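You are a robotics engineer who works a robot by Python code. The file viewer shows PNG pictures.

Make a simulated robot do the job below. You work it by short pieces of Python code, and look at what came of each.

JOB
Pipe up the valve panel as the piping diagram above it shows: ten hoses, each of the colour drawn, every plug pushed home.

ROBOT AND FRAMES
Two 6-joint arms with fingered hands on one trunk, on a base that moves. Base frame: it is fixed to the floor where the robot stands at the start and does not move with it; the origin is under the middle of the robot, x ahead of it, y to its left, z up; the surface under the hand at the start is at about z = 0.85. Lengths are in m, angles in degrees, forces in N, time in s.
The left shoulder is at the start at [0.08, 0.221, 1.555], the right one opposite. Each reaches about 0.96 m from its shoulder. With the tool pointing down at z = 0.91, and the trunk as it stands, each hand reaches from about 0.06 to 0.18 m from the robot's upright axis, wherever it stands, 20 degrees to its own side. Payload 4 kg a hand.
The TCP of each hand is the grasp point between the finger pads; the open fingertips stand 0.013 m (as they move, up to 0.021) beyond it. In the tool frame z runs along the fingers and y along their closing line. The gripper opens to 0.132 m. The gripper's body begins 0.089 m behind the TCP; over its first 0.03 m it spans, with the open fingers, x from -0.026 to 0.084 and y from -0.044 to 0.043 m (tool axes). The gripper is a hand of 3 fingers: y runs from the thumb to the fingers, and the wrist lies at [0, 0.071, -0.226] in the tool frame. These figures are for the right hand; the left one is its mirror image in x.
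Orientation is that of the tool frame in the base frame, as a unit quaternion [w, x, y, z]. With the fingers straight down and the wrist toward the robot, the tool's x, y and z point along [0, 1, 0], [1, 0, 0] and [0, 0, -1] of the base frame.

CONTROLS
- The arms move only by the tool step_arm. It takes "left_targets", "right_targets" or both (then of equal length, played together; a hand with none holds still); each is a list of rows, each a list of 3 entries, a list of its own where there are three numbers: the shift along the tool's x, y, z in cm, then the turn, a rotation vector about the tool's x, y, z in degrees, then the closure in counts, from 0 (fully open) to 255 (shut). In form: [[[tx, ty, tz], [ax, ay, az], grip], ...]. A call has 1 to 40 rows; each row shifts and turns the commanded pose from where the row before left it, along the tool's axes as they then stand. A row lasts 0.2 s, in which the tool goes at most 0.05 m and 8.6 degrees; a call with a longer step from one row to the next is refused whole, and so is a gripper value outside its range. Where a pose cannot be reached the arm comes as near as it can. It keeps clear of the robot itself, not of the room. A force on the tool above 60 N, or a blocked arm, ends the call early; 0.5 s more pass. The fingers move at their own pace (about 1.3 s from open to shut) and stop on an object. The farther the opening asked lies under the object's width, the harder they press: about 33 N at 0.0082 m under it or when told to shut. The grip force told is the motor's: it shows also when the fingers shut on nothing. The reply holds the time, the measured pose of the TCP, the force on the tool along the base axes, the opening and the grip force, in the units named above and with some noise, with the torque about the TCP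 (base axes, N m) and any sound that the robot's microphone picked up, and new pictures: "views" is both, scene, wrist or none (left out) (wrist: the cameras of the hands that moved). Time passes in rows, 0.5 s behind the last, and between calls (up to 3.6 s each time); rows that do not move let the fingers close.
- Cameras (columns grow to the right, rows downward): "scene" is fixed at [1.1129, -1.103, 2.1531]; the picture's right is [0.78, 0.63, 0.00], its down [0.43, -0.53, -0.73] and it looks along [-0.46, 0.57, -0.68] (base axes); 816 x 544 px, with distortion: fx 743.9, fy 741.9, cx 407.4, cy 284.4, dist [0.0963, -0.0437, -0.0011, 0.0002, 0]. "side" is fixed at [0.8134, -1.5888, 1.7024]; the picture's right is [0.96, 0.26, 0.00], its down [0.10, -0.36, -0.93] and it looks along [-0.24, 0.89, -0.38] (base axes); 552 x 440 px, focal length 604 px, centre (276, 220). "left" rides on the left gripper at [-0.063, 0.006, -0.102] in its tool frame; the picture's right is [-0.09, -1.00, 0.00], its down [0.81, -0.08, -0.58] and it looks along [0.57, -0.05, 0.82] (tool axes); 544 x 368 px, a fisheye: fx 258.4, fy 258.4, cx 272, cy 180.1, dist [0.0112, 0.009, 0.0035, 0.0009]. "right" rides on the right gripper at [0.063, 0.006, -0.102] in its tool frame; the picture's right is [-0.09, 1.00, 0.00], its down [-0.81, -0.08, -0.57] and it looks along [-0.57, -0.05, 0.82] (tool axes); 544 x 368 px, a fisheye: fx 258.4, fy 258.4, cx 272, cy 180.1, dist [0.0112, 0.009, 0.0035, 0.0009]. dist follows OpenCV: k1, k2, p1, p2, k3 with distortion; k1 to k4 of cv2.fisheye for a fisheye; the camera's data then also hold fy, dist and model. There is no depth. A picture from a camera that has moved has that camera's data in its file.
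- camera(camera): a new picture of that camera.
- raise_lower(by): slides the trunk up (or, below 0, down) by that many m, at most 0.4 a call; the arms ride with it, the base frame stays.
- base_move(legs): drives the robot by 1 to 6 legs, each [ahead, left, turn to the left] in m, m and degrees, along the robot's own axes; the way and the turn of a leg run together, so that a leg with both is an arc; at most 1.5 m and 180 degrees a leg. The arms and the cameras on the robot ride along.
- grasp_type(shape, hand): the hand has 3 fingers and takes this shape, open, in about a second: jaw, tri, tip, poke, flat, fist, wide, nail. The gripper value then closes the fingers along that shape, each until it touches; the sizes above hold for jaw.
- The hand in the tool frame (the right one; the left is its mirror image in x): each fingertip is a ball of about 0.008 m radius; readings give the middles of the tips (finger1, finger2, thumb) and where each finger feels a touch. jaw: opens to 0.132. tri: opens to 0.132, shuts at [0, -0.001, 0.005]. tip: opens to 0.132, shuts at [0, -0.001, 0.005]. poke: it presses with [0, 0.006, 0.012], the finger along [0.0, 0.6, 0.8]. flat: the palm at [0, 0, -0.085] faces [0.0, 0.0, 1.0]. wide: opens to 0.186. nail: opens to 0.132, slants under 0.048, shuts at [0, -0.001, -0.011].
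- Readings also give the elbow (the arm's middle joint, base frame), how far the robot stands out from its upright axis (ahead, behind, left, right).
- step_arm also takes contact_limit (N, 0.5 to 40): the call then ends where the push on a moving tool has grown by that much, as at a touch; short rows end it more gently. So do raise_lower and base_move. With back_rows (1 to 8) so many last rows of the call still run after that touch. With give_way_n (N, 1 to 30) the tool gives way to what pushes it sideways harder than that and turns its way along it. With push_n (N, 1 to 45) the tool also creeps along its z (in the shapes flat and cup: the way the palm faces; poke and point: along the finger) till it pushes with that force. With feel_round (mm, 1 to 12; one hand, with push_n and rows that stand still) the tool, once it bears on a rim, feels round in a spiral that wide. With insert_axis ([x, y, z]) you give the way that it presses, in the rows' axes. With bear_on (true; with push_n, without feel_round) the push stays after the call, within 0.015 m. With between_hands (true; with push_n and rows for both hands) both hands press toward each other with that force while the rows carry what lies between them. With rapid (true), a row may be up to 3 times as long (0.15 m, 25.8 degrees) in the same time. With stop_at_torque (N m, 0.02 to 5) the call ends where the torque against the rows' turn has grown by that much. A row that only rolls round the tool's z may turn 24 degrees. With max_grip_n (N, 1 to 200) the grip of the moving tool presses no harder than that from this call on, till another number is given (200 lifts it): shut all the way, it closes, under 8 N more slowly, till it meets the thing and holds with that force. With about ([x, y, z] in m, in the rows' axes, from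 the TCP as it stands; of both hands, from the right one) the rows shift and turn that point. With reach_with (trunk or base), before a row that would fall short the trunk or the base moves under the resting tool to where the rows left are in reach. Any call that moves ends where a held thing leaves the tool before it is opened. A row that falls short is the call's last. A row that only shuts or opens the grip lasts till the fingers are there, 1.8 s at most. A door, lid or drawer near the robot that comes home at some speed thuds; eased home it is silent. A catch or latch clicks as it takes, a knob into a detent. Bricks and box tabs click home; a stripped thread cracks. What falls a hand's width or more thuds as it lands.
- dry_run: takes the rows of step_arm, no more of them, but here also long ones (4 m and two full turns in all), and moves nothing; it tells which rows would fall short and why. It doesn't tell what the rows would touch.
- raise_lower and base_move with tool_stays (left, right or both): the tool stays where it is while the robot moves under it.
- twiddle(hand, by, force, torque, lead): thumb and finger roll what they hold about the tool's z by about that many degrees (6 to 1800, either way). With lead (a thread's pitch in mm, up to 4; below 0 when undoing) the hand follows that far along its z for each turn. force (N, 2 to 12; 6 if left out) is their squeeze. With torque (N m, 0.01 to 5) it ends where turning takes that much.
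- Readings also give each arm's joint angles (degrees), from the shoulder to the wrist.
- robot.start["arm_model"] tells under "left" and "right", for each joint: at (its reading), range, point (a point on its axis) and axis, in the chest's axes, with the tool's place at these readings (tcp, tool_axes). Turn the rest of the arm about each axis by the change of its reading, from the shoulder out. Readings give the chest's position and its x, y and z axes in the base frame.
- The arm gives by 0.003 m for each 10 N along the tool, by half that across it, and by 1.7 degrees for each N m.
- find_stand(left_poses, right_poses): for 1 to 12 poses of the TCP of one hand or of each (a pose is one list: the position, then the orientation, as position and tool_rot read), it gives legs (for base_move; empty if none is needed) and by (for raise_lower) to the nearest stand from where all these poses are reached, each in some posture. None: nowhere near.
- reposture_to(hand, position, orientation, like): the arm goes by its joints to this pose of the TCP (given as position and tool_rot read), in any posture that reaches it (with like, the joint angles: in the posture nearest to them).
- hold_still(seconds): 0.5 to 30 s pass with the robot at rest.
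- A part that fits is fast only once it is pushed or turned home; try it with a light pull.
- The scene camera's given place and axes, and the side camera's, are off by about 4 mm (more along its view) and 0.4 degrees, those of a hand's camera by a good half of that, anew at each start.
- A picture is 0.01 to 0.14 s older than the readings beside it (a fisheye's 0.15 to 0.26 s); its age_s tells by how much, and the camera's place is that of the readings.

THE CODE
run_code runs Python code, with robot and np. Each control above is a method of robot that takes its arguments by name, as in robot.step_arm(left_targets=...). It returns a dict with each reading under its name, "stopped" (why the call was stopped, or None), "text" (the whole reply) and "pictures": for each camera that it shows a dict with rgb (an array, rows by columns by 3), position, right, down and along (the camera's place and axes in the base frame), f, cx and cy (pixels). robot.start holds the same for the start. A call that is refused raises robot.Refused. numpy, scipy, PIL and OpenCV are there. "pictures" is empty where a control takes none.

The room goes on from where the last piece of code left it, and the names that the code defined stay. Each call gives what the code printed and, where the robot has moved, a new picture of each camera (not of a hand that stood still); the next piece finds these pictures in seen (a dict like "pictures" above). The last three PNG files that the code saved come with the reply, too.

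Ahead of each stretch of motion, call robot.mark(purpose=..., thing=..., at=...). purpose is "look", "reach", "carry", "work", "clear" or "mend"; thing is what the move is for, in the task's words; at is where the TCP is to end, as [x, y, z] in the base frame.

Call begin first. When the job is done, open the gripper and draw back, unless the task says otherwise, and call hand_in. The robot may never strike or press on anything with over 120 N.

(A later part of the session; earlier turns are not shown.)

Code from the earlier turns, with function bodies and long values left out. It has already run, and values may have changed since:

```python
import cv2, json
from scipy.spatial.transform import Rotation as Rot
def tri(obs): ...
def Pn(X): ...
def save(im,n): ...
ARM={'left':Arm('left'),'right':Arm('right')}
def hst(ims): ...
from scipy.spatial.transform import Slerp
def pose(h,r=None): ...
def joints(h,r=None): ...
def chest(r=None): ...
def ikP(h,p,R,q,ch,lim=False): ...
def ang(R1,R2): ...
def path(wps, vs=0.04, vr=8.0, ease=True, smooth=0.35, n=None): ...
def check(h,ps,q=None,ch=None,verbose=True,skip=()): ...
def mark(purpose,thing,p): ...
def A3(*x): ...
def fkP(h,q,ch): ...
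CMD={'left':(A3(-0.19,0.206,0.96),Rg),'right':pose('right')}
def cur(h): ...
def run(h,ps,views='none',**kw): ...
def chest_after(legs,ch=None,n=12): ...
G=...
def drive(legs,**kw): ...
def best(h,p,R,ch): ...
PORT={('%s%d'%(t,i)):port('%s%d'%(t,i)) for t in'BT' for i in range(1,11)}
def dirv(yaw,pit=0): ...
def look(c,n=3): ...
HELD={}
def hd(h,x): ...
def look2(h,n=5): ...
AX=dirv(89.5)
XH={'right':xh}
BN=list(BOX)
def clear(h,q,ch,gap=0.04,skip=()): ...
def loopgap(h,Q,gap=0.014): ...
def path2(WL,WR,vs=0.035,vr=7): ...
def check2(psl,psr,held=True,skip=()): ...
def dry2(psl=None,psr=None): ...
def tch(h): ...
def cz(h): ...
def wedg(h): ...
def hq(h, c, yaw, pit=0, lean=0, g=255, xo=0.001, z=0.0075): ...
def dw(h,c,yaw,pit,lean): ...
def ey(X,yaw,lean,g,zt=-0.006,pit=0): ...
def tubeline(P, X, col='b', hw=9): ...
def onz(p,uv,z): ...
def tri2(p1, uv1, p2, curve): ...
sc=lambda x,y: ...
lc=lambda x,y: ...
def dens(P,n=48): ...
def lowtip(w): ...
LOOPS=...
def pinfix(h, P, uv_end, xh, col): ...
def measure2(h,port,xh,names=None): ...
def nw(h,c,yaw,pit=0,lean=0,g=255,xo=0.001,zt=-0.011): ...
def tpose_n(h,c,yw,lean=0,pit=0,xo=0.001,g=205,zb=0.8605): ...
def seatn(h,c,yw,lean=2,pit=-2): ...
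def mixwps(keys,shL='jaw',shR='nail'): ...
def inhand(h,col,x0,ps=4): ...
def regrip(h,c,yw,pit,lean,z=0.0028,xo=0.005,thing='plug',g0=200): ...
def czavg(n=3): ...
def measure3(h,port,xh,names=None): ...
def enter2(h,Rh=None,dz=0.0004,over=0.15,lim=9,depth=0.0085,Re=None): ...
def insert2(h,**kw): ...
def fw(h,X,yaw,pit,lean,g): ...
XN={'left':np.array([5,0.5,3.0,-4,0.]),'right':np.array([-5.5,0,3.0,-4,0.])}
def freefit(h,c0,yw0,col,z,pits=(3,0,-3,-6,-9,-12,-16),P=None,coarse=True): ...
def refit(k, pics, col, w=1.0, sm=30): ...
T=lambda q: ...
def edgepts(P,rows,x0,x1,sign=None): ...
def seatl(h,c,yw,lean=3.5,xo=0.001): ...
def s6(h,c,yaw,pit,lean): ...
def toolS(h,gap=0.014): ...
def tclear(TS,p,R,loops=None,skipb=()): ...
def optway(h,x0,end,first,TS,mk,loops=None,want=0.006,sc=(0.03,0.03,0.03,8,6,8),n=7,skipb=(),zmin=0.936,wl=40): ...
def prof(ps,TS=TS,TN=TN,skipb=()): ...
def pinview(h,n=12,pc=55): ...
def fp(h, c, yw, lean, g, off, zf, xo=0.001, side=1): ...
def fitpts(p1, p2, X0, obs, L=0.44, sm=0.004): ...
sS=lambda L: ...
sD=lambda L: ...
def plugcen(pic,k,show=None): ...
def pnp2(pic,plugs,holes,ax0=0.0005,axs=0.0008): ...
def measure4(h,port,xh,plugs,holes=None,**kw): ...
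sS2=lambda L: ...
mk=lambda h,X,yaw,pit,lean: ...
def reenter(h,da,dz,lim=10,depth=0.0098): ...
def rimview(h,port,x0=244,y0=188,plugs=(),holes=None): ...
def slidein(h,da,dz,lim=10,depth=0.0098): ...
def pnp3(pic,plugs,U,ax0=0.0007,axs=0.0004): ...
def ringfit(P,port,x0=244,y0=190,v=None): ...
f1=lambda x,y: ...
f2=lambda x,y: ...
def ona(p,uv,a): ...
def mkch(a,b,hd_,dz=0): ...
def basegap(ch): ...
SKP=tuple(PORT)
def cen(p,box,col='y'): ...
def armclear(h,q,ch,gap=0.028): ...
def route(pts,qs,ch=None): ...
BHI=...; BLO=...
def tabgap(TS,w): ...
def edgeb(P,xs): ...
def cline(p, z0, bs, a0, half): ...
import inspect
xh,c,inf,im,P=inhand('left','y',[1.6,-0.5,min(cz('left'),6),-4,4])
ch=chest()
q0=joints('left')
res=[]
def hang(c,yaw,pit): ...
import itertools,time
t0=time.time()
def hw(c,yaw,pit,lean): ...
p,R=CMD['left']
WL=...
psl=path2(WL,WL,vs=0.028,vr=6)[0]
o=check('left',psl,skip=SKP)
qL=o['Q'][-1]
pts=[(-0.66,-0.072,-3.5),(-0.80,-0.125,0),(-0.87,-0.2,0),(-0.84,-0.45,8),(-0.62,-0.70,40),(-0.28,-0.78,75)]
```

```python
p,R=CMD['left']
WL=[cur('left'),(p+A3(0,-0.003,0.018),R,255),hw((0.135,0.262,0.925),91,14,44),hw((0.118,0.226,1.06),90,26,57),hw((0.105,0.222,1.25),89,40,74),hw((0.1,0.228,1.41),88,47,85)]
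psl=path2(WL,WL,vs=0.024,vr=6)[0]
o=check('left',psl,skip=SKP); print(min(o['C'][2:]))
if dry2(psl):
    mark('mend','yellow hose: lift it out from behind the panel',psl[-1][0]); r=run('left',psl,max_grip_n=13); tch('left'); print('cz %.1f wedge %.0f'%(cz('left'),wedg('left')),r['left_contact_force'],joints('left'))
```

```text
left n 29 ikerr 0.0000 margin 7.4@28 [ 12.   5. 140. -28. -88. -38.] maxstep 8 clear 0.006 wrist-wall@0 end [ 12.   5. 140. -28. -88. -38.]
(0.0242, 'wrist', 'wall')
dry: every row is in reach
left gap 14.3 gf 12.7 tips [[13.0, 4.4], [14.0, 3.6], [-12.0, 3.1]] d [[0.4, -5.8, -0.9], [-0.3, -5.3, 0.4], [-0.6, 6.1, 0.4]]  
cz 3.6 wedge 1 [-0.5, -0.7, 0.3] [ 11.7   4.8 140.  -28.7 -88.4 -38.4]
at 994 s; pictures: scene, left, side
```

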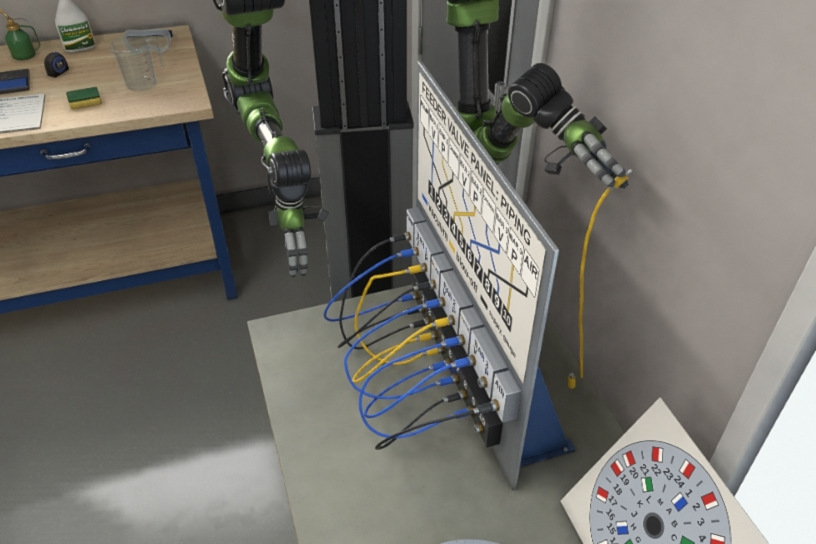

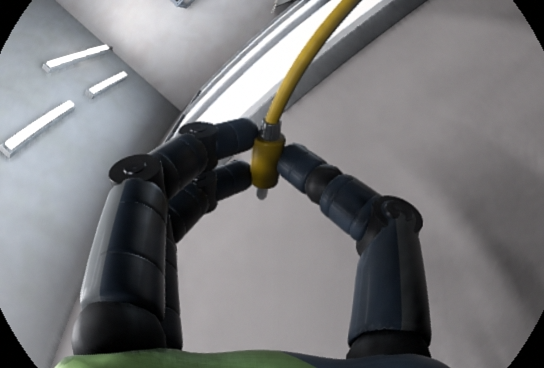

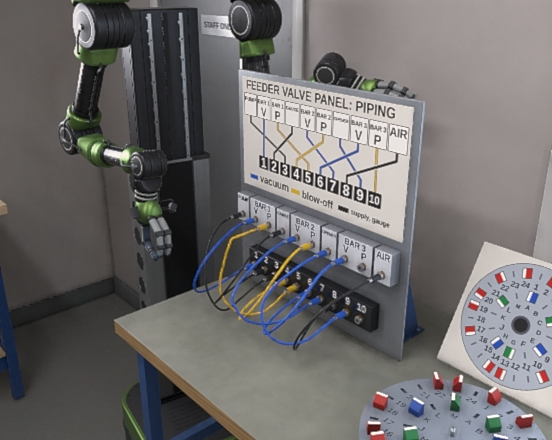

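```python
ims=[]; import time
for i in range(8):
    r_=robot.camera(camera='scene'); ims.append(cv2.resize(r_['pictures']['scene']['rgb'][330:420,545:615],None,fx=3,fy=3,interpolation=cv2.INTER_CUBIC)); print(r_.get('clock'),end=' ')
save(hst(ims),'a.png')
qL=joints('left'); qR=joints('right'); ch=chest(); print(ch[0],np.degrees(np.arctan2(ch[1][1,0],ch[1][0,0])))
hp=hang(pose('left')[0],88,47); hrel=ch[1].T@(hp-ch[0]); print('hose rel',hrel)
pts=[(-0.68,-0.088,-5.5),(-0.80,-0.17,1),(-0.835,-0.33,14),(-0.82,-0.60,22)]
legs,chE=route(pts,{'left':qL,'right':qR}); print(np.round(legs,3))
C=chest_after(legs,ch); print([np.round((c[0]+c[1]@hrel)[:2],2).tolist() for c in C[2::3]])
print({k:(np.round(v.min(0),2).tolist()) for k,v in LOOPS.items()})
```

```text
None None None None None None None None [-0.5391 -0.0431  1.5848] -10.575227317972477
hose rel [ 0.584   0.3376 -0.6665]
(-0.68, -0.088, -5.5) base 0.057 bench 0.21 [(0.024, 'elbow', 'handle'), (0.097, 'tip', 'loop')] [-0.07  0.24  1.41]
(-0.8, -0.17, 1) base 0.136 bench 0.10 [(0.041, 'elbow', 'handle'), (0.198, 'finger', 'loop')] [-0.23  0.22  1.41]
(-0.835, -0.33, 14) base 0.235 bench 0.04 [(0.066, 'finger', 'doorframe'), (0.25, 'elbow', 'bench')] [-0.37  0.18  1.41]
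(-0.82, -0.6, 22) base 0.270 bench 0.04 [(0.098, 'tip', 'panel'), (0.273, 'elbow', 'bench')] [-0.43 -0.03  1.41]
[[-0.133 -0.064  5.075]
 [-0.117 -0.087  6.5  ]
 [-0.056 -0.154 13.   ]
 [-0.069 -0.262  8.   ]]
[[0.06, 0.19], [0.01, 0.19], [-0.03, 0.19], [-0.07, 0.19], [-0.11, 0.19], [-0.14, 0.19], [-0.18, 0.18], [-0.22, 0.18], [-0.26, 0.17], [-0.29, 0.16], [-0.32, 0.15], [-0.35, 0.14], [-0.37, 0.09], [-0.38, 0.04], [-0.39, -0.02], [-0.41, -0.07]]
{'h3': [-0.17, -0.19, 0.87], 'h8': [0.02, -0.24, 0.91], 'h6': [-0.07, -0.23, 0.91], 'h5': [-0.04, -0.25, 0.92], 'h10': [0.1, -0.24, 0.9], 'h1': [-0.26, -0.22, 0.88], 'h4': [-0.16, -0.24, 0.91], 'h2': [-0.22, -0.25, 0.9], 'h7': [0.08, -0.25, 0.91]}
at 1003 s; pictures: a.png
```

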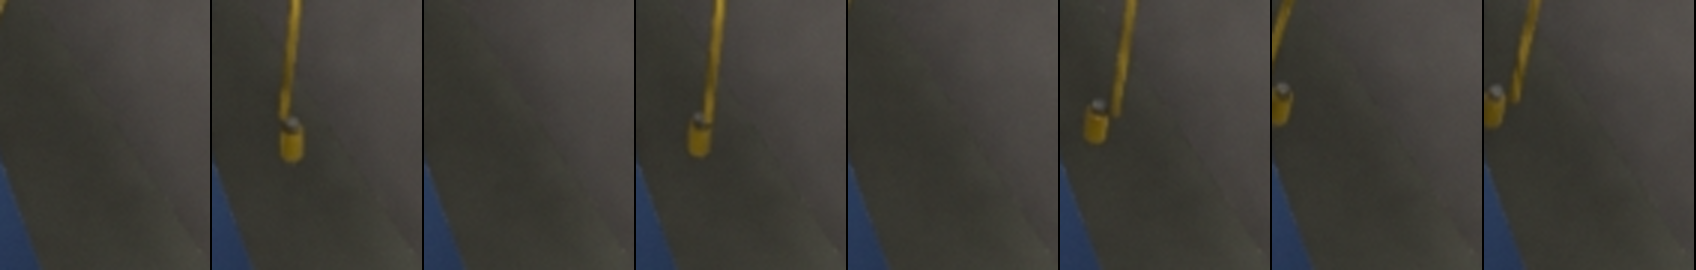

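```python
res=[]; qs0=np.array([-35,5,140,-28,-88,-38.])
for cb,ca,hd_ in ((-0.70,0.075,90),(-0.75,0.075,90),(-0.80,0.075,90)):
    chF=mkch(ca,cb,hd_)
    for yaw,pit,lean in itertools.product((110,125,140,155),(20,40,60),(65,80,95)):
        th=np.radians(90-pit); off=0.085*np.sin(th/2)/np.sin(np.pi/4); c=A3(0.245,-0.35,1.40)+dirv(yaw,0)*off
        w=hw(c,yaw,pit,lean); q,e=ikP('left',w[0],w[1],qs0,chF)
        if e>0.001: continue
        m=ARM['left'].margin(q)
        if m>2: res.append((cb,round(m),yaw,pit,lean,np.round(q).tolist(),armclear('left',q,chF)))
for cb in(-0.70,-0.75,-0.80):
    for x in sorted([x for x in res if x[0]==cb],key=lambda x:-x[1])[:8]: print(x)
```

```text
(-0.7, 13, 155, 60, 95, [-80.0, 1.0, 134.0, -75.0, -99.0, -19.0], (0.317, 'tip', 'panel'))
(-0.7, 11, 140, 60, 80, [-77.0, 4.0, 136.0, -70.0, -103.0, -29.0], (0.311, 'tip', 'panel'))
(-0.7, 8, 155, 40, 95, [-76.0, -1.0, 139.0, -62.0, -100.0, -5.0], (0.311, 'tip', 'panel'))
(-0.7, 7, 110, 20, 95, [-33.0, -0.0, 140.0, 20.0, -85.0, -39.0], (0.268, 'finger', 'panel'))
(-0.7, 7, 125, 60, 65, [-75.0, 9.0, 136.0, -67.0, -108.0, -40.0], (0.306, 'tip', 'panel'))
(-0.7, 6, 140, 60, 95, [-71.0, -6.0, 141.0, -59.0, -84.0, -26.0], (0.307, 'tip', 'panel'))
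(-0.7, 5, 110, 20, 80, [-38.0, 9.0, 142.0, 7.0, -108.0, -34.0], (0.27, 'tip', 'panel'))
(-0.7, 5, 110, 40, 95, [-38.0, -4.0, 142.0, 7.0, -75.0, -51.0], (0.273, 'finger', 'panel'))
(-0.75, 15, 155, 60, 95, [-71.0, 2.0, 132.0, -69.0, -93.0, -21.0], (0.317, 'tip', 'panel'))
(-0.75, 14, 110, 20, 95, [-28.0, 6.0, 133.0, 24.0, -85.0, -42.0], (0.268, 'finger', 'panel'))
(-0.75, 13, 140, 60, 80, [-69.0, 6.0, 134.0, -64.0, -98.0, -31.0], (0.311, 'tip', 'panel'))
(-0.75, 12, 125, 60, 65, [-67.0, 11.0, 134.0, -61.0, -103.0, -41.0], (0.306, 'tip', 'panel'))
(-0.75, 11, 110, 40, 95, [-33.0, 2.0, 136.0, 12.0, -75.0, -55.0], (0.273, 'finger', 'panel'))
(-0.75, 10, 110, 60, 95, [-37.0, -2.0, 137.0, 1.0, -62.0, -66.0], (0.28, 'finger', 'panel'))
(-0.75, 10, 155, 40, 95, [-67.0, 1.0, 137.0, -55.0, -95.0, -8.0], (0.311, 'tip', 'panel'))
(-0.75, 9, 110, 20, 80, [-33.0, 13.0, 135.0, 11.0, -106.0, -37.0], (0.27, 'tip', 'panel'))
(-0.8, 22, 110, 20, 95, [-24.0, 11.0, 125.0, 27.0, -84.0, -45.0], (0.268, 'finger', 'panel'))
(-0.8, 19, 110, 40, 95, [-28.0, 8.0, 128.0, 16.0, -74.0, -58.0], (0.273, 'finger', 'panel'))
(-0.8, 18, 155, 60, 95, [-63.0, 5.0, 129.0, -64.0, -87.0, -22.0], (0.317, 'tip', 'panel'))
(-0.8, 17, 125, 60, 65, [-59.0, 13.0, 130.0, -55.0, -98.0, -43.0], (0.306, 'tip', 'panel'))
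(-0.8, 17, 140, 60, 80, [-61.0, 9.0, 130.0, -58.0, -93.0, -32.0], (0.311, 'tip', 'panel'))
(-0.8, 16, 110, 60, 95, [-32.0, 3.0, 131.0, 7.0, -61.0, -70.0], (0.28, 'finger', 'panel'))
(-0.8, 15, 110, 40, 80, [-35.0, 12.0, 132.0, -2.0, -91.0, -51.0], (0.28, 'finger', 'panel'))
(-0.8, 14, 125, 20, 95, [-31.0, 6.0, 133.0, 9.0, -82.0, -31.0], (0.277, 'tip', 'panel'))
at 1003 s; pictures: none, as the robot has not moved
```

```python
qL=joints('left'); qR=joints('right')
pts=[(-0.68,-0.092,-5.5),(-0.80,-0.172,1),(-0.832,-0.33,14),(-0.81,-0.60,22)]
legs,chE=route(pts,{'left':qL,'right':qR})
mark('mend','yellow hose: carry it round to the front',fkP('left',qL,chE)[0]); r=drive(legs); tch('left'); ch=chest(); print(r['stopped'],ch[0],np.degrees(np.arctan2(ch[1][1,0],ch[1][0,0])),'cz %.1f wedge %.0f'%(cz('left'),wedg('left')))
```

```text
(-0.68, -0.092, -5.5) base 0.057 bench 0.21 [(0.027, 'elbow', 'handle'), (0.097, 'tip', 'loop')] [-0.07  0.23  1.41]
(-0.8, -0.172, 1) base 0.140 bench 0.10 [(0.045, 'elbow', 'handle'), (0.2, 'finger', 'loop')] [-0.23  0.22  1.41]
(-0.832, -0.33, 14) base 0.237 bench 0.04 [(0.068, 'finger', 'doorframe'), (0.25, 'elbow', 'bench')] [-0.37  0.18  1.41]
(-0.81, -0.6, 22) base 0.266 bench 0.04 [(0.092, 'tip', 'panel'), (0.276, 'elbow', 'bench')] [-0.42 -0.03  1.41]
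left gap 14.3 gf 13.3 tips [[13.0, 4.4], [14.0, 3.6], [-12.0, 3.1]] d [[0.5, -5.8, -1.4], [0.0, -5.9, 0.7], [-0.3, 5.7, 0.1]]  
None [-0.8082 -0.5918  1.5846] 21.78878988530251 cz 3.4 wedge -1
at 1009 s; pictures: scene, right, left, side
```

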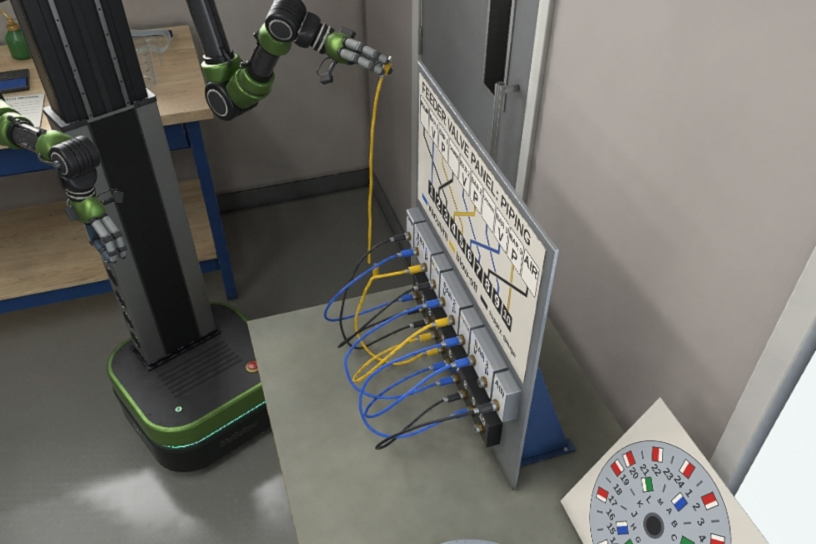

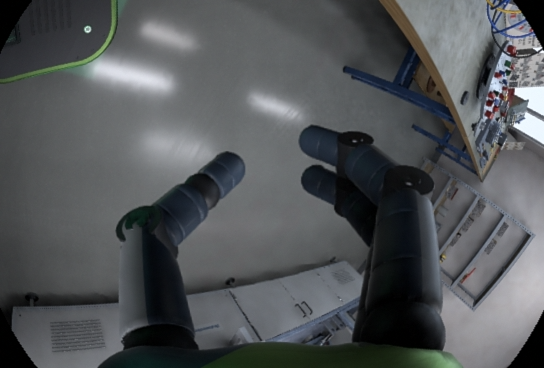

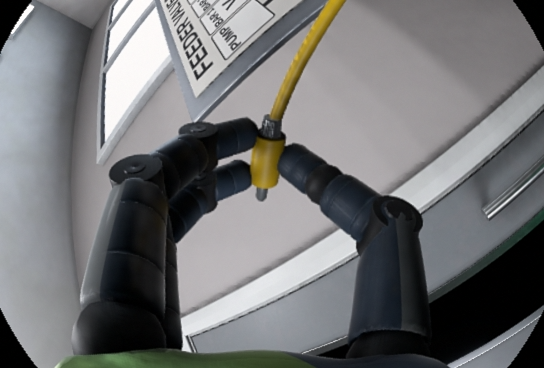

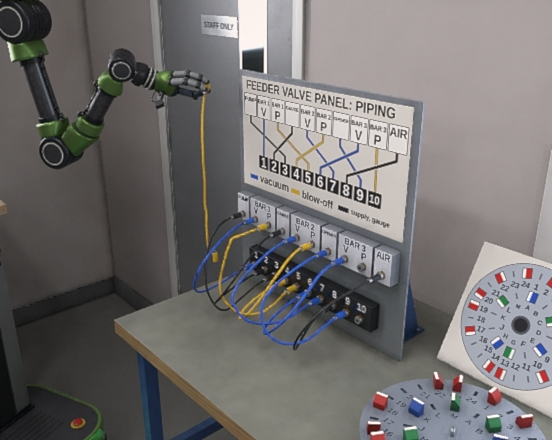

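```python
print(PORT['B10'],PORT['T9'],AX)
HELD0=dict(HELD); HELD={h:hd(h,XN[h]) for h in XN}
T_={'Ledge':('left',hq('left',A3(-0.18,-0.4228,0.857),213,2,28,255,0.0047,0.003)),'Redge':('right',hq('right',A3(0.28,-0.4255,0.857),-30,2,28,255,0.0047,0.003)),
'B10 l2':('right',dw('right',(0.193,-0.055,0.9334),90,6.5,2)),'B10 l50':('right',dw('right',(0.193,-0.055,0.9334),90,6.5,50)),'T9':('left',dw('left',(0.19,-0.055,1.074),90,2.5,11)),'Lwait':('left',dw('left',(-0.02,-0.335,1.0),165,12,36))}
for ca,cb,dz in ((0.075,-0.665,0),(0.075,-0.70,0),(0.075,-0.73,0),(0.075,-0.70,-0.1),(0.11,-0.70,0),(0.11,-0.68,-0.06)):
    chF=mkch(ca,cb,90,dz); print(ca,cb,dz,basegap(chF))
    for k,(h,w) in T_.items():
        q=best(h,w[0],w[1],chF); print('   ',k,None if q is None else (round(ARM[h].margin(q)),np.round(q).tolist()))
HELD=HELD0
```

```text
[ 0.1929 -0.0439  0.9334] [ 0.1906 -0.0436  1.0741] [0.0087 1.     0.    ]
0.075 -0.665 0 0.155
    Ledge (33, [-1.0, -33.0, 102.0, 5.0, -80.0, 33.0])
    Redge (34, [-20.0, -32.0, 102.0, 8.0, -79.0, 48.0])
    B10 l2 (28, [-18.0, 27.0, 52.0, -38.0, -87.0, -65.0])
    B10 l50 (45, [3.0, 24.0, 51.0, 11.0, -70.0, -97.0])
    T9 (10, [-35.0, 45.0, 46.0, -26.0, -105.0, -58.0])
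    Lwait (10, [-43.0, -24.0, 119.0, -9.0, -105.0, 27.0])
0.075 -0.7 0 0.178
    Ledge (32, [-0.0, -28.0, 99.0, 5.0, -83.0, 33.0])
    Redge (33, [-16.0, -28.0, 99.0, 7.0, -82.0, 45.0])
    B10 l2 (33, [-17.0, 35.0, 37.0, -38.0, -82.0, -62.0])
    B10 l50 (34, [3.0, 33.0, 36.0, 12.0, -63.0, -98.0])
    T9 (20, [-33.0, 56.0, 24.0, -25.0, -95.0, -55.0])
    Lwait (10, [-38.0, -19.0, 116.0, -10.0, -105.0, 22.0])
0.075 -0.73 0 0.2
    Ledge (30, [-0.0, -24.0, 97.0, 5.0, -85.0, 33.0])
    Redge (31, [-14.0, -24.0, 97.0, 7.0, -84.0, 43.0])
    B10 l2 None
    B10 l50 None
    T9 None
    Lwait (10, [-34.0, -16.0, 113.0, -10.0, -105.0, 18.0])
0.075 -0.7 -0.1 0.178
    Ledge (17, [-1.0, -32.0, 119.0, 5.0, -98.0, 34.0])
    Redge (18, [-16.0, -32.0, 119.0, 7.0, -97.0, 47.0])
    B10 l2 (17, [-17.0, 30.0, 64.0, -38.0, -98.0, -75.0])
    B10 l50 (30, [3.0, 26.0, 65.0, 10.0, -85.0, -94.0])
    T9 (2, [-33.0, 52.0, 48.0, -28.0, -113.0, -64.0])
    Lwait (-7, [-38.0, -17.0, 131.0, -11.0, -122.0, 18.0])
0.11 -0.7 0 0.204
    Ledge (31, [11.0, -27.0, 99.0, 3.0, -84.0, 22.0])
    Redge (34, [-27.0, -26.0, 98.0, 9.0, -81.0, 55.0])
    B10 l2 (27, [-20.0, 40.0, 29.0, -38.0, -81.0, -57.0])
    B10 l50 (34, [-1.0, 33.0, 36.0, 11.0, -63.0, -94.0])
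    T9 (15, [-31.0, 48.0, 40.0, -26.0, -100.0, -61.0])
    Lwait (12, [-31.0, -23.0, 118.0, -11.0, -103.0, 15.0])
0.11 -0.68 -0.06 0.192
    Ledge (23, [13.0, -33.0, 113.0, 2.0, -92.0, 21.0])
    Redge (26, [-30.0, -31.0, 112.0, 9.0, -89.0, 59.0])
    B10 l2 (19, [-21.0, 29.0, 58.0, -37.0, -96.0, -68.0])
    B10 l50 (36, [-1.0, 23.0, 62.0, 10.0, -79.0, -91.0])
    T9 (2, [-32.0, 43.0, 59.0, -28.0, -113.0, -66.0])
    Lwait (2, [-34.0, -25.0, 130.0, -11.0, -113.0, 16.0])
at 1009 s; pictures: none, as the robot has not moved
```

```python
TR=[(0.29,-0.37,1.40),(0.235,-0.345,1.335),(0.15,-0.325,1.275),(0.03,-0.33,1.175),(-0.09,-0.36,1.035),(-0.155,-0.40,0.915)]
t0=time.time()
for cb in(-0.685,-0.78):
    chF=mkch(0.075,cb,90); print(cb)
    for k,c in enumerate(TR):
        res=[]
        for yaw,pit,lean in itertools.product((120,140,160,180,200),(5,25,45,65),(25,45,65,85,105)):
            cc=A3(*c)+dirv(yaw,0)*(0.085*np.sin(np.radians(90-pit)/2)/0.707 if k==0 else 0.02 if k==1 else 0)
            w=hw(cc,yaw,pit,lean); q,e=ikP('left',w[0],w[1],np.array([-45,-10,130,-30,-95,0.]),chF)
            if e<0.001 and q[4]<0 and ARM['left'].margin(q)>3: res.append((round(ARM['left'].margin(q)),yaw,pit,lean,np.round(q).astype(int).tolist()))
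        res.sort(key=lambda x:-x[0]); print(c,len(res)); 
        for x in res[:6]: print('     ',x)
print(time.time()-t0)
```

```text
-0.685
(0.29, -0.37, 1.4) 21
      (19, 160, 65, 105, [-87, 2, 128, -82, -96, -17])
      (16, 160, 45, 105, [-85, 0, 131, -72, -97, 1])
      (15, 140, 65, 85, [-84, 6, 130, -75, -100, -27])
      (13, 160, 25, 105, [-83, -3, 134, -63, -94, 19])
      (10, 120, 65, 65, [-82, 10, 131, -72, -105, -39])
      (10, 140, 45, 85, [-80, 6, 137, -60, -105, -17])
(0.235, -0.345, 1.335) 25
      (19, 160, 65, 105, [-82, -10, 128, -78, -90, -6])
      (18, 160, 25, 105, [-81, -10, 129, -62, -87, 29])
      (18, 160, 45, 105, [-82, -10, 129, -70, -90, 12])
      (17, 160, 5, 105, [-81, -10, 130, -55, -82, 46])
      (15, 140, 65, 85, [-79, -7, 132, -71, -93, -17])
      (14, 180, 5, 105, [-86, 1, 118, -67, -101, 57])
(0.15, -0.325, 1.275) 31
      (22, 180, 5, 105, [-82, -11, 120, -64, -93, 65])
      (19, 160, 65, 105, [-76, -23, 128, -77, -82, 6])
      (18, 160, 25, 105, [-75, -23, 129, -61, -76, 38])
      (18, 160, 45, 105, [-76, -23, 129, -68, -80, 22])
      (17, 160, 5, 105, [-75, -24, 130, -55, -69, 54])
      (15, 180, 25, 105, [-82, -10, 119, -69, -100, 46])
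(0.03, -0.33, 1.175) 44
      (29, 180, 5, 105, [-78, -30, 117, -65, -80, 83])
      (28, 120, 5, 105, [11, -34, 119, 65, -68, -91])
      (28, 120, 25, 105, [10, -34, 119, 67, -60, -110])
      (28, 120, 45, 105, [10, -35, 119, 72, -52, -132])
      (27, 180, 25, 105, [-78, -30, 117, -67, -88, 65])
      (25, 160, 25, 105, [-63, -41, 122, -69, -53, 58])
(-0.09, -0.36, 1.035) 60
      (34, 120, 25, 85, [48, -32, 106, 52, -76, -133])
      (30, 200, 5, 85, [-73, -33, 108, -45, -85, 99])
      (27, 120, 5, 65, [31, -32, 120, 25, -84, -94])
      (27, 120, 5, 85, [45, -28, 106, 44, -88, -113])
      (27, 120, 25, 105, [50, -21, 86, 66, -88, -143])
      (27, 140, 5, 85, [47, -39, 111, 48, -72, -105])
(-0.155, -0.4, 0.915) 76
      (37, 120, 5, 65, [55, -25, 95, 25, -78, -123])
      (35, 120, 5, 45, [35, -31, 107, 6, -72, -97])
      (33, 140, 5, 65, [60, -33, 99, 27, -68, -112])
      (32, 120, 5, 25, [8, -30, 111, -16, -83, -65])
      (31, 160, 45, 105, [-76, -34, 56, -97, -68, 109])
      (31, 160, 65, 105, [-76, -33, 55, -97, -76, 91])
-0.78
(0.29, -0.37, 1.4) 31
      (23, 160, 65, 105, [-71, 5, 124, -72, -85, -19])
      (20, 140, 65, 85, [-69, 9, 127, -65, -90, -30])
      (19, 120, 5, 105, [-34, 3, 128, 23, -70, -24])
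      (19, 120, 65, 65, [-68, 13, 127, -61, -96, -41])
      (19, 160, 45, 105, [-69, 3, 128, -62, -85, -3])
      (18, 120, 25, 105, [-37, 2, 129, 12, -65, -37])
(0.235, -0.345, 1.335) 34
      (26, 180, 5, 105, [-72, 4, 115, -61, -89, 52])
      (23, 160, 45, 105, [-64, -5, 124, -61, -76, 5])
      (23, 160, 65, 105, [-65, -5, 124, -70, -76, -10])
      (22, 160, 5, 105, [-64, -6, 125, -44, -70, 36])
      (22, 160, 25, 105, [-64, -6, 125, -52, -74, 21])
      (20, 120, 5, 105, [-33, -8, 127, 26, -60, -30])
(0.15, -0.325, 1.275) 41
      (31, 180, 5, 105, [-65, -7, 116, -58, -79, 57])
      (30, 180, 25, 105, [-65, -6, 115, -64, -85, 40])
      (25, 180, 45, 105, [-65, -6, 114, -71, -90, 23])
      (24, 120, 65, 105, [-21, -17, 123, 32, -32, -98])
      (24, 160, 65, 105, [-56, -16, 123, -69, -64, -2])
      (23, 120, 5, 105, [-19, -16, 124, 42, -57, -50])
(0.03, -0.33, 1.175) 58
      (37, 120, 5, 105, [7, -19, 110, 62, -67, -83])
      (37, 120, 25, 105, [6, -20, 110, 63, -58, -102])
      (37, 120, 45, 105, [6, -20, 110, 67, -50, -123])
      (36, 180, 65, 105, [-54, -23, 111, -80, -77, 22])
      (35, 180, 45, 105, [-54, -23, 112, -72, -73, 38])
      (34, 180, 5, 105, [-53, -24, 113, -61, -59, 69])
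(-0.09, -0.36, 1.035) 72
      (45, 120, 25, 85, [30, -21, 100, 51, -65, -117])
      (44, 140, 5, 105, [31, -22, 87, 74, -62, -112])
      (43, 200, 5, 105, [-50, -23, 87, -73, -64, 102])
      (42, 200, 25, 105, [-50, -22, 87, -72, -73, 84])
      (40, 200, 5, 85, [-46, -26, 104, -46, -68, 77])
      (39, 140, 25, 105, [31, -23, 87, 79, -54, -133])
(-0.155, -0.4, 0.915) 77
      (49, 200, 25, 105, [-45, -17, 55, -86, -64, 110])
      (48, 140, 5, 85, [48, -18, 76, 51, -64, -117])
      (44, 120, 25, 65, [39, -22, 90, 36, -54, -123])
      (44, 200, 25, 85, [-44, -22, 77, -57, -66, 83])
      (43, 200, 45, 105, [-45, -16, 54, -84, -72, 92])
      (42, 120, 5, 65, [37, -15, 88, 27, -73, -106])
3.303877830505371
at 1009 s; pictures: none, as the robot has not moved
```

```python
ch0=chest(); chF=mkch(0.075,-0.69,90)
def tocur(w,chF,ch0): M=ch0[1]@chF[1].T; return (ch0[0]+M@(w[0]-chF[0]),M@w[1],w[2])
def layway(P0,y0=146):
    o=dirv(y0,0)*0.041; P0=A3(*P0,0)
    return [hw(P0+o+A3(0,0,1.405),y0,50,92),hw(P0+o+A3(0,0,1.355),y0,50,92),hw((0.205,-0.33,1.325),152,45,92),hw((0.135,-0.32,1.275),158,38,90),hw((0.025,-0.328,1.172),170,28,80),hw((-0.09,-0.36,1.035),188,16,58),hw((-0.155,-0.40,0.915),204,6,36),hw((-0.178,-0.421,0.872),211,2,28)]
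LW=layway((0.285,-0.37))
WL=[cur('left'),tocur(hw((0.075-0.10,-0.69+0.56,1.41),132,48,88),chF,ch0),tocur(LW[0],chF,ch0)]
Rpark=fw('right',(0.42,-0.50,1.03),-20,2,28,200)
WR=[cur('right'),None,tocur(Rpark,chF,ch0)]; WR[1]=((WR[0][0]+WR[2][0])/2,Slerp([0,1],Rot.from_matrix([WR[0][1],WR[2][1]]))(0.5).as_matrix(),200)
print('R now in final frame',tocur(cur('right'),ch0,chF)[0],ang(WR[0][1],WR[2][1]))
psl,psr=path2(WL,WR,vs=0.035,vr=6); ol,orr=check2(psl,psr,held=False); print(np.round(ol['Q'][::3]))
dry2(psl,psr)
ps2=path2(LW,LW,vs=0.05,vr=8)[0]; o2=check('left',ps2,q=ol['Q'][-1],ch=chF); print(np.round(o2['Q'][::2])); print(loopgap('left',o2['Q']) if 0 else '')
al=psl[::3]+[psl[-1]]+[tocur(w,chF,ch0) for w in ps2]; ar=psr[::3]+[psr[-1]]; print(len(al)); dry2(al,ar)
```

```text
R now in final frame [ 0.271  -0.4006  1.021 ] 30.61462449364844
left n 25 ikerr 0.0000 margin -0.4@18 [-41.  -5. 147. -26. -82. -39.] maxstep 8 clear 0.102 tip-panel@2 end [ -81.    3.  135.  -66. -100.  -16.]
right n 25 ikerr 0.0000 margin 12.0@24 [  53.  -41.  135.   -9. -103.  -34.] maxstep 3 clear 0.286 elbow-bench@15 end [  53.  -41.  135.   -9. -103.  -34.]
arms ((np.float64(-0.002), 'wrist', 'upper'), 24) loops (0.317, 'finger', 'h1', 7, array([-0.257, -0.085,  1.073])) (0.476, 'finger', 'h2', 0, array([-0.191, -0.252,  0.961]))
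left row max 3.4 cm 7.8 deg; right row max 0.8 cm 1.4 deg; 
[[  12.    5.  139.  -26.  -87.  -40.]
 [  15.    4.  140.   -5.  -83.  -53.]
 [  15.    5.  138.   12.  -82.  -65.]
 [  10.    4.  138.   19.  -82.  -69.]
 [  -2.    1.  142.   11.  -81.  -64.]
 [ -19.   -3.  146.   -5.  -80.  -53.]
 [ -41.   -5.  147.  -26.  -82.  -39.]
 [ -66.   -2.  143.  -51.  -91.  -24.]
 [ -81.    3.  135.  -66. -100.  -16.]]
dry: left hand would fall short: row 16, 17, 18, 19, 20, 21, 22, 23, 24, 25 (row 16: joint 3 at its end (1 is at the shoulder); short by 0.01 m and 0.0 degrees; another posture of the arm reaches the last pose; with reach_with the robot looks for a place from which the rows are in reach)
right hand would fall short: row 13, 14, 15, 16, 17, 18, 19, 20, 21, 22, 23, 24 (row 13: the arm would meet the robot's body; short by 0.008 m and 1.0 degrees; no clear posture reaches the last pose from here; it does with the base 0.1 m ahead and 0.0 to the left; it does with the tool turned by [11.0, -7.0, 7.0] degrees about the base axes; with reach_with the robot looks for a place from which the rows are in reach)
left fingertips at the last pose, as now bent (base frame): [[-0.184, -0.508, 1.405], [-0.175, -0.497, 1.424], [-0.166, -0.488, 1.398]]
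right fingertips at the last pose, as now bent (base frame
left n 21 ikerr 0.0000 margin 12.9@0 [-81.   1. 134. -65. -99. -12.] maxstep 9 clear 0.090 hand-table@20 end [  0. -30. 104.   4. -85.  30.]
[[-81.   1. 134. -65. -99. -12.]
 [-79.  -6. 132. -63. -96.   0.]
 [-75. -16. 133. -59. -95.  15.]
 [-73. -24. 132. -54. -96.  30.]
 [-70. -29. 130. -47. -97.  43.]
 [-64. -31. 127. -38. -97.  51.]
 [-55. -33. 124. -28. -95.  55.]
 [-43. -34. 120. -18. -91.  54.]
 [-28. -33. 115.  -8. -87.  47.]
 [-10. -31. 108.   1. -85.  37.]
 [  0. -30. 104.   4. -85.  30.]]

31
dry: left hand would fall short: row 7, 8, 9, 10, 11 (row 7: joint 3 at its end (1 is at the shoulder); short by 0.089 m and 2.0 degrees; another posture of the arm reaches the last pose; with reach_with the robot looks for a place from which the rows are in reach)
right hand would fall short: row 5, 6, 7, 8, 9, 10, 11, 12, 13, 14, 15, 16, 17, 18, 19, 20, 21, 22, 23, 24, 25, 26, 27, 28, 29, 30, 31 (row 5: the arm would meet the robot's body; short by 0.01 m and 2.0 degrees; no clear posture reaches the last pose from here; it does with the base 0.1 m ahead and 0.0 to the left; it does with the tool turned by [11.0, -7.0, 7.0] degrees about the base axes; with reach_with the robot looks for a place from which the rows are in reach)
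left fingertips at the last pose, as now bent (base frame): [[-0.146, -0.066, 0.876], [-0.154, -0.044, 0.878], [-0.172, -0.063, 0.867]]
right fingertips at the last
at 1015 s; pictures: scene, side
```

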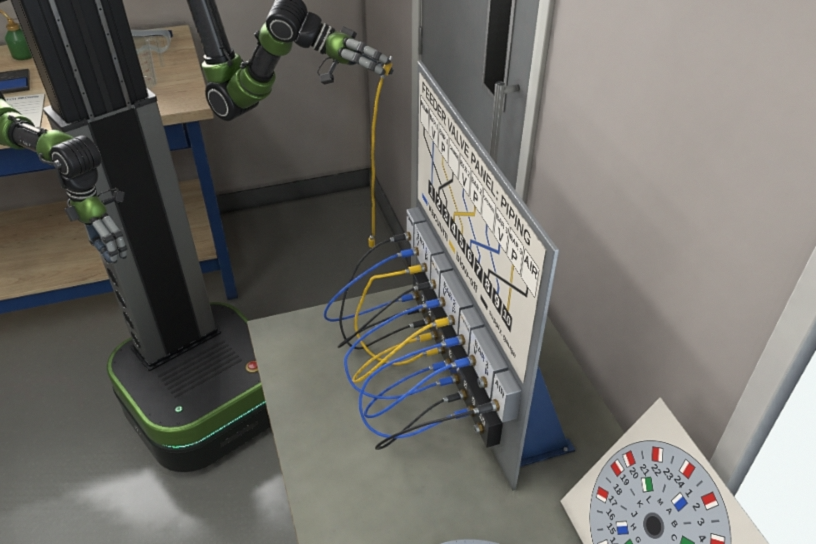

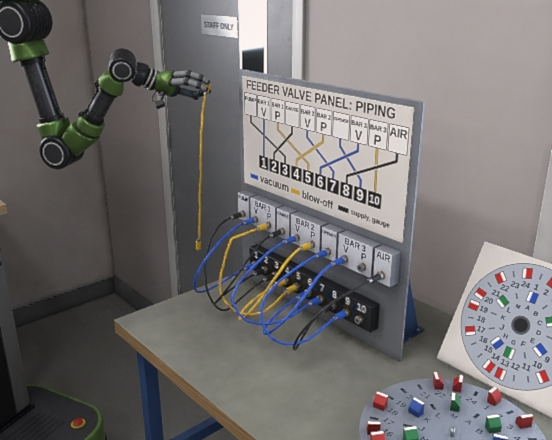

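```python
def ycen(rgb,x0,y0,w=14,hh=12):
    s=rgb[y0-hh:y0+hh,x0-w:x0+w].astype(float); f=np.maximum(0,(s[...,0]+s[...,1])/2-s[...,2]-25); yy,xx=np.mgrid[y0-hh:y0+hh,x0-w:x0+w]; return (f*xx).sum()/f.sum(),(f*yy).sum()/f.sum()
o=[]
for i in range(10):
    r_=robot.camera(camera='side'); o.append(ycen(r_['pictures']['side']['rgb'],200,243))
print(np.round(o,2).tolist()); print(r_['text'][:200])
Pr=look2('right',1)
for px in((230,288),(345,260),(15,305),(60,300)): print(px,onz(Pr,px,0.0))
save(G(Pr['rgb']),'a.png')
```

```text
[[205.23, 241.15], [201.33, 242.55], [205.97, 240.4], [201.28, 243.98], [205.46, 241.46], [202.75, 243.67], [204.29, 245.27], [204.6, 243.17], [202.23, 246.22], [205.36, 240.75]]
taken
(230, 288) [ 0.6907 -2.3372  0.    ]
(345, 260) [ 2.5985 -2.3507  0.    ]
(15, 305) [-1.0245 -2.3006  0.    ]
(60, 300) [-0.7028 -2.2501  0.    ]
at 1025 s; pictures: a.png
```

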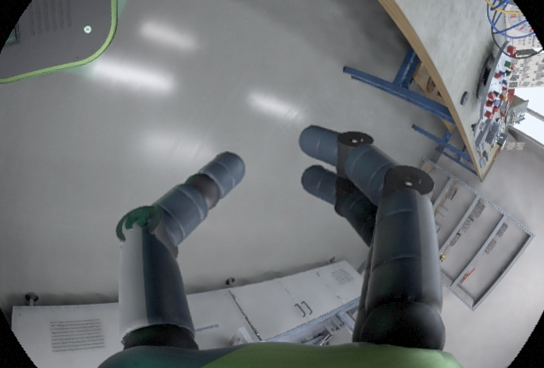

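```python
ch0=chest(); chF=mkch(0.075,-0.82,90)
def layway(P0,y0=138):
    o=dirv(y0,0)*0.041; P0=A3(*P0,0)
    return [hw(P0+o+A3(0,0,1.405),y0,50,90),hw(P0+o+A3(0,0,1.355),y0,50,90),hw((0.205,-0.33,1.325),146,45,89),hw((0.135,-0.32,1.275),155,38,86),hw((0.025,-0.328,1.172),169,28,74),hw((-0.09,-0.36,1.035),188,16,54),hw((-0.155,-0.40,0.915),204,6,35),hw((-0.175,-0.415,0.885),211,2,28)]
LW=layway((0.28,-0.37))
q0=joints('left'); q1,e=ikP('left',LW[0][0],LW[0][1],np.array([-55,8,128,-45,-90,-25.]),chF); print(q0,q1,e)
def ramp(n,m=6.4):
    t=np.arange(n)+0.5; v=np.minimum(1,np.minimum(t/m,(n-t)/m)); return np.cumsum(v)/v.sum()
psl=[fkP('left',q0+(q1-q0)*u,ch0)+(255,) for u in ramp(20)]
p_,R_=fkP('left',q0,ch0); dp=CMD['left'][0]-p_; dR=R_.T@CMD['left'][1]; print('fk offset',dp,ang(R_,CMD['left'][1]))
psl=[(w[0]+dp,w[1]@dR,255) for w in psl]
psr=[cur('right')]*len(psl); ol,orr=check2(psl,psr,held=False)
print([np.round(hang(w[0],np.degrees(np.arctan2(w[1][1,0],w[1][0,0])),48)[:2],2).tolist() for w in psl[::3]])
ps2=path2(LW,LW,vs=0.05,vr=8)[0]; o2=check('left',ps2,q=ol['Q'][-1],ch=chF); print(np.round(o2['Q'][::3]))
al=psl[::2]+[psl[-1]]+[tocur(w,chF,ch0) for w in ps2]; dry2(al)
pts=[(-0.60,-0.74,42),(-0.27,-0.82,68),(0.075,-0.82,90)]
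legs,chE=route(pts,{'left':q1,'right':joints('right')})
hrel=chF[1].T@(A3(0.28,-0.37,0.91)-chF[0]); print([np.round((c[0]+c[1]@hrel)[:2],2).tolist() for c in chest_after(legs,ch0)[2::3]])
```

```text
[ 11.7   4.8 140.1 -28.6 -88.4 -38.5] [-55.653    7.9352 130.4574 -41.4583 -83.9457 -28.3721] 1.8578479225682335e-05
fk offset [ 0.0048  0.0015 -0.0024] 0.22308607766225616
left n 20 ikerr 0.0000 margin 7.9@0 [ 11.   5. 139. -29. -88. -38.] maxstep 5 clear 0.095 tip-panel@3 end [-55.   8. 130. -41. -83. -28.]
right n 20 ikerr 0.0000 margin 12.7@0 [ -14.  -36.  130.   -5. -102.    4.] maxstep 1 clear 0.328 elbow-bench@0 end [ -14.  -36.  130.   -5. -102.    4.]
arms ((np.float64(0.106), 'fore', 'wrist'), 19) loops (0.314, 'finger', 'h1', 6, array([-0.257, -0.085,  1.073])) (0.473, 'finger', 'h2', 0, array([-0.191, -0.252,  0.961]))
left row max 4.5 cm 4.0 deg; right row max 0.0 cm 0.0 deg; 
[[-0.39, -0.07], [-0.36, -0.1], [-0.31, -0.2], [-0.27, -0.32], [-0.27, -0.45], [-0.29, -0.56], [-0.31, -0.61]]
left n 21 ikerr 0.0000 margin 17.8@0 [-56.   6. 129. -42. -82. -26.] maxstep 7 clear 0.099 hand-table@20 end [ -0. -11.  92.   5. -93.  31.]
[[-56.   6. 129. -42. -82. -26.]
 [-53.  -2. 126. -45. -80. -10.]
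 [-48. -10. 125. -43. -85.   7.]
 [-41. -14. 121. -36. -91.  20.]
 [-32. -16. 116. -26. -94.  29.]
 [-20. -15. 106. -13. -94.  34.]
 [ -6. -12.  95.   0. -92.  33.]]
dry: every row is in reach
(-0.6, -0.74, 42) base 0.231 bench 0.07 [(0.387, 'elbow', 'bench'), (0.348, 'cam', 'table')] [-0.13 -0.55  1.4 ]
(-0.27, -0.82, 68) base 0.169 bench 0.29 [(0.353, 'elbow', 'table'), (0.331, 'cam', 'table')] [ 0.07 -0.45  1.41]
(0.075, -0.82, 90) base 0.173 bench 0.66 [(0.322, 'tip', 'panel'), (0.188, 'tip', 'weight')] [ 0.25 -0.35  1.41]
[[-0.27, -0.62], [-0.22, -0.61], [-0.17, -0.61], [-0.13, -0.59], [-0.07, -0.58], [-0.01, -0.55], [0.04, -0.52], [0.09, -0.48], [0.14, -0.46], [0.19, -0.44], [0.24, -0.41], [0.28, -0.37]]
at 1030 s; pictures: scene, side
```

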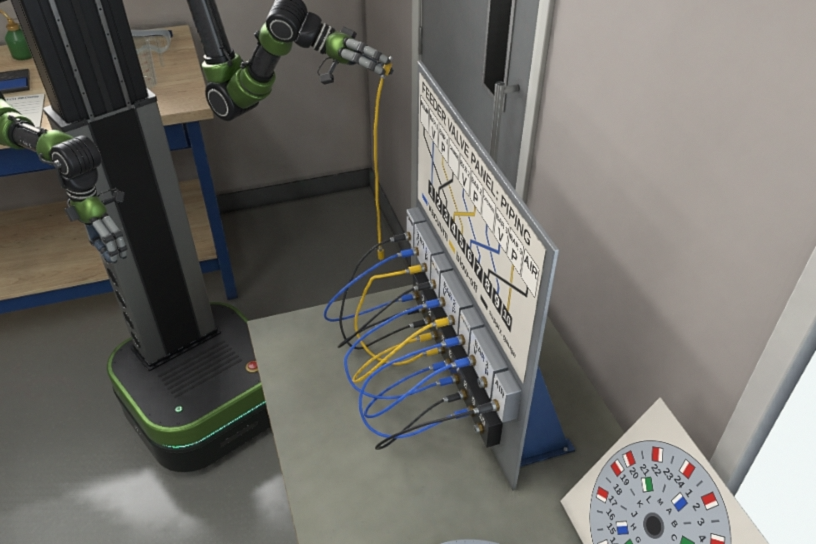

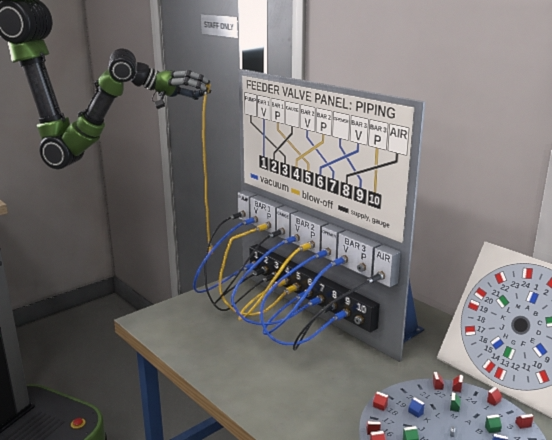

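```python
psl=[]
for u in ramp(20):
    uu=np.array([u,u**4,u**4,u,u,u]); q=q0+(q1-q0)*uu; q[1]-=2.5*np.sin(np.pi*u); w=fkP('left',q,ch0); psl.append((w[0]+dp*(1-u),w[1]@dR,255))
Hp=np.array([hang(w[0],np.degrees(np.arctan2(w[1][1,0],w[1][0,0])),48) for w in psl]); LP=np.vstack(list(LOOPS.values()))
print(np.round(Hp[::2],2).tolist(),np.linalg.norm(Hp[:,None,:2]-LP[None,:,:2],axis=2).min())
o=check('left',psl)
if dry2(psl):
    mark('mend','yellow hose: carry it round to the front',LW[0][0]); r=run('left',psl,max_grip_n=13); tch('left')
    if not r['stopped'] and cz('left')<5:
        legs,chE=route(pts,{'left':joints('left'),'right':joints('right')})
        r=drive(legs); tch('left'); ch=chest(); print(r['stopped'],ch[0],np.degrees(np.arctan2(ch[1][1,0],ch[1][0,0])),'cz %.1f wedge %.0f'%(cz('left'),wedg('left')),pose('left')[0])
```

```text
[[-0.39, -0.07, 0.92], [-0.38, -0.09, 0.91], [-0.35, -0.13, 0.91], [-0.33, -0.2, 0.91], [-0.31, -0.28, 0.91], [-0.3, -0.36, 0.91], [-0.3, -0.45, 0.92], [-0.3, -0.53, 0.92], [-0.31, -0.58, 0.91], [-0.32, -0.61, 0.91]] 0.09152099063173692
left n 20 ikerr 0.0000 margin 7.7@6 [ -7.   3. 139. -32. -87. -36.] maxstep 5 clear 0.101 tip-panel@3 end [-56.   8. 130. -42. -84. -28.]
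dry: every row is in reach
left gap 13.6 gf 13.0 tips [[13.0, 4.4], [13.7, 4.9], [-12.0, 3.1]] d [[0.7, -5.0, -0.1], [-1.1, -5.1, -0.8], [0.1, 6.1, 0.4]]  
(-0.6, -0.74, 42) base 0.231 bench 0.07 [(0.385, 'elbow', 'bench'), (0.347, 'cam', 'table')] [-0.14 -0.55  1.41]
(-0.27, -0.82, 68) base 0.169 bench 0.29 [(0.353, 'elbow', 'table'), (0.329, 'cam', 'table')] [ 0.06 -0.45  1.41]
(0.075, -0.82, 90) base 0.173 bench 0.66 [(0.327, 'tip', 'panel'), (0.187, 'tip', 'weight')] [ 0.25 -0.35  1.41]
left gap 13.5 gf 9.4 tips [[13.0, 4.4], [13.7, 4.9], [-13.0, 2.8]] d [[0.2, -6.1, -1.1], [-2.2, -6.4, -0.8], [0.3, 7.3, 0.4]]  
None [ 0.0756 -0.8114  1.5858] 90.32094080640465 cz 3.4 wedge -3 [ 0.2448 -0.3388  1.4053]
at 1047 s; pictures: scene, right, left, side
```

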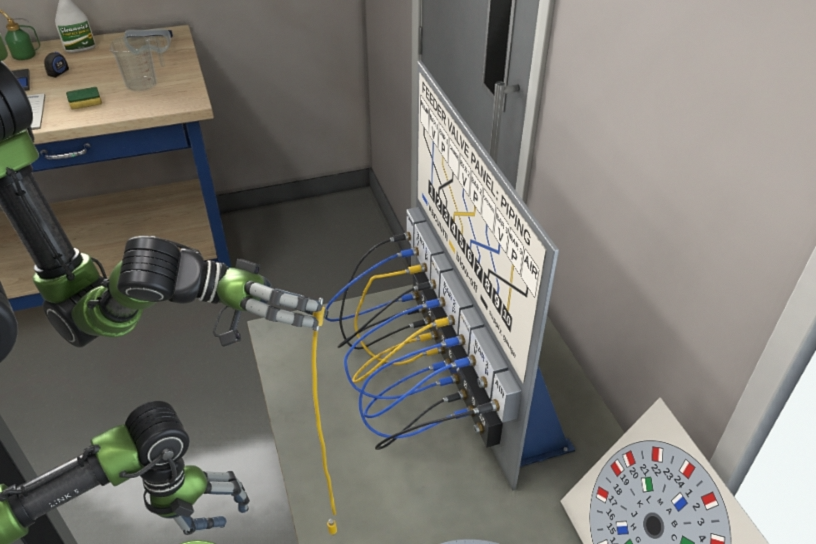

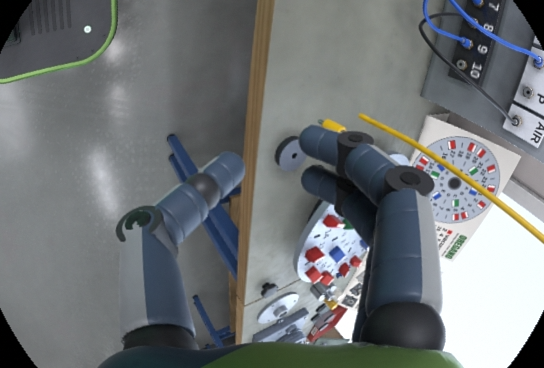

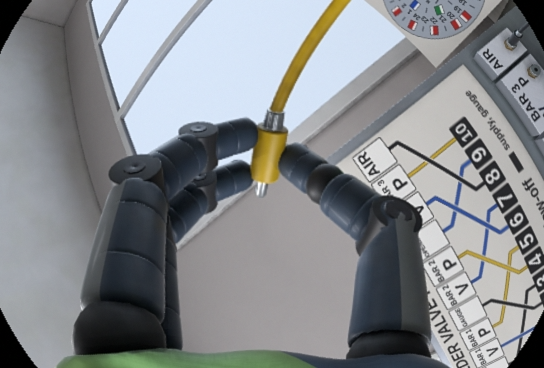

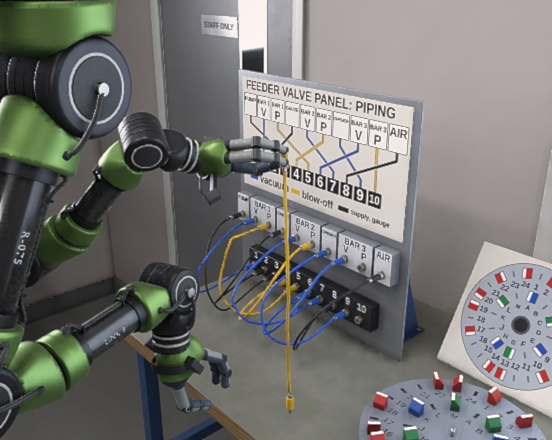

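```python
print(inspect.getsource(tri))
def yplug(rgb,box):
    x0,y0,x1,y1=box; s=rgb[y0:y1,x0:x1].astype(float); m=((np.minimum(s[...,0],s[...,1])-s[...,2])>45).astype(np.uint8); e=cv2.erode(m,np.ones((6,5),np.uint8))
    if e.sum()==0: return None
    ys,xs=np.nonzero(e); k=ys>ys.max()-10; return xs[k].mean()+x0,ys[k].mean()+y0
S1=look('scene',1); D1=look('side',1)
us=[];ud=[]
for i in range(4):
    us.append(yplug(robot.camera(camera='scene')['pictures']['scene']['rgb'],(290,490,380,544))); ud.append(yplug(robot.camera(camera='side')['pictures']['side']['rgb'],(250,380,335,435)))
print(us,ud)
us=np.mean([u for u in us if u],0); ud=np.mean([u for u in ud if u],0)
print(tri([S1,D1],[us,ud]) if 1 else '')
```

```text
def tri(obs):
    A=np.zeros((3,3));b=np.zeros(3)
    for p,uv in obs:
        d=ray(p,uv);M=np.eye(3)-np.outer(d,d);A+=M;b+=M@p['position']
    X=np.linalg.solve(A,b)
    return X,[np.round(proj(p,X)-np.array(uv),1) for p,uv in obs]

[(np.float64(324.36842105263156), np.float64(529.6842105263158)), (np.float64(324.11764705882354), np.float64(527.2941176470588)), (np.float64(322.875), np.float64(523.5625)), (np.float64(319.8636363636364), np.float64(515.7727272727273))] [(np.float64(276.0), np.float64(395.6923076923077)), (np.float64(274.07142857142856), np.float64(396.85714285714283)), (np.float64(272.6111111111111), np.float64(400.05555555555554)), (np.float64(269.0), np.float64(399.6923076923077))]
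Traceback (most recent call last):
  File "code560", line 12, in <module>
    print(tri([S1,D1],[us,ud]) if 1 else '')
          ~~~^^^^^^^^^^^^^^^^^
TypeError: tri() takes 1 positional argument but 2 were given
at 1057 s; pictures: none, as the robot has not moved
```

```python
X,e_=tri([(S1,us),(D1,ud)]); print(Pn(X),e_)
X,e_=tri([(S1,(332,527)),(D1,(290,403))]); print(Pn(X),e_)
print(CMD['left'][0],hang(CMD['left'][0],138,50))
```

```text
[ 0.2812 -0.3791  0.926 ] [array([-3.3, -4.4]), array([4.1, 2.8])]
[ 0.2999 -0.3613  0.9225] [array([-0.1, -0.1]), array([0.1, 0. ])]
[ 0.2448 -0.3388  1.4053] [ 0.2753 -0.3663  0.9125]
at 1057 s; pictures: none, as the robot has not moved
```

```python
WL=[cur('left'),hw((0.260,-0.346,1.366),138,50,90),hw((0.254,-0.343,1.352),138,50,90),hw((0.232,-0.333,1.338),141,48,90),hw((0.19,-0.322,1.318),147,45,89)]
a1=path(WL[:2],vs=0.012,ease=True); a2=path(WL[1:],vs=0.009,vr=3,ease=True)
psl=path2(WL,WL,vs=0.0075,vr=3)[0]; print(len(psl)); o=check('left',psl)
if dry2(psl):
    mark('mend','yellow hose: lay it on the front of the table',psl[-1][0]); r=run('left',psl,max_grip_n=13); tch('left'); print('cz %.1f wedge %.0f'%(cz('left'),wedg('left')))
```

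```text
22
left n 22 ikerr 0.0000 margin 16.3@0 [-56.   8. 131. -42. -84. -28.] maxstep 1 clear 0.306 tip-panel@21 end [-53.  -3. 127. -45. -79. -12.]
dry: every row is in reach
left gap 0.0 gf 13.0 tips [[2.5, 4.9], [3.4, 3.7], [-2.3, 3.5]] d [None, None, None] thud 
cz 99.0 wedge 99
at 1068 s; pictures: scene, left, side
```

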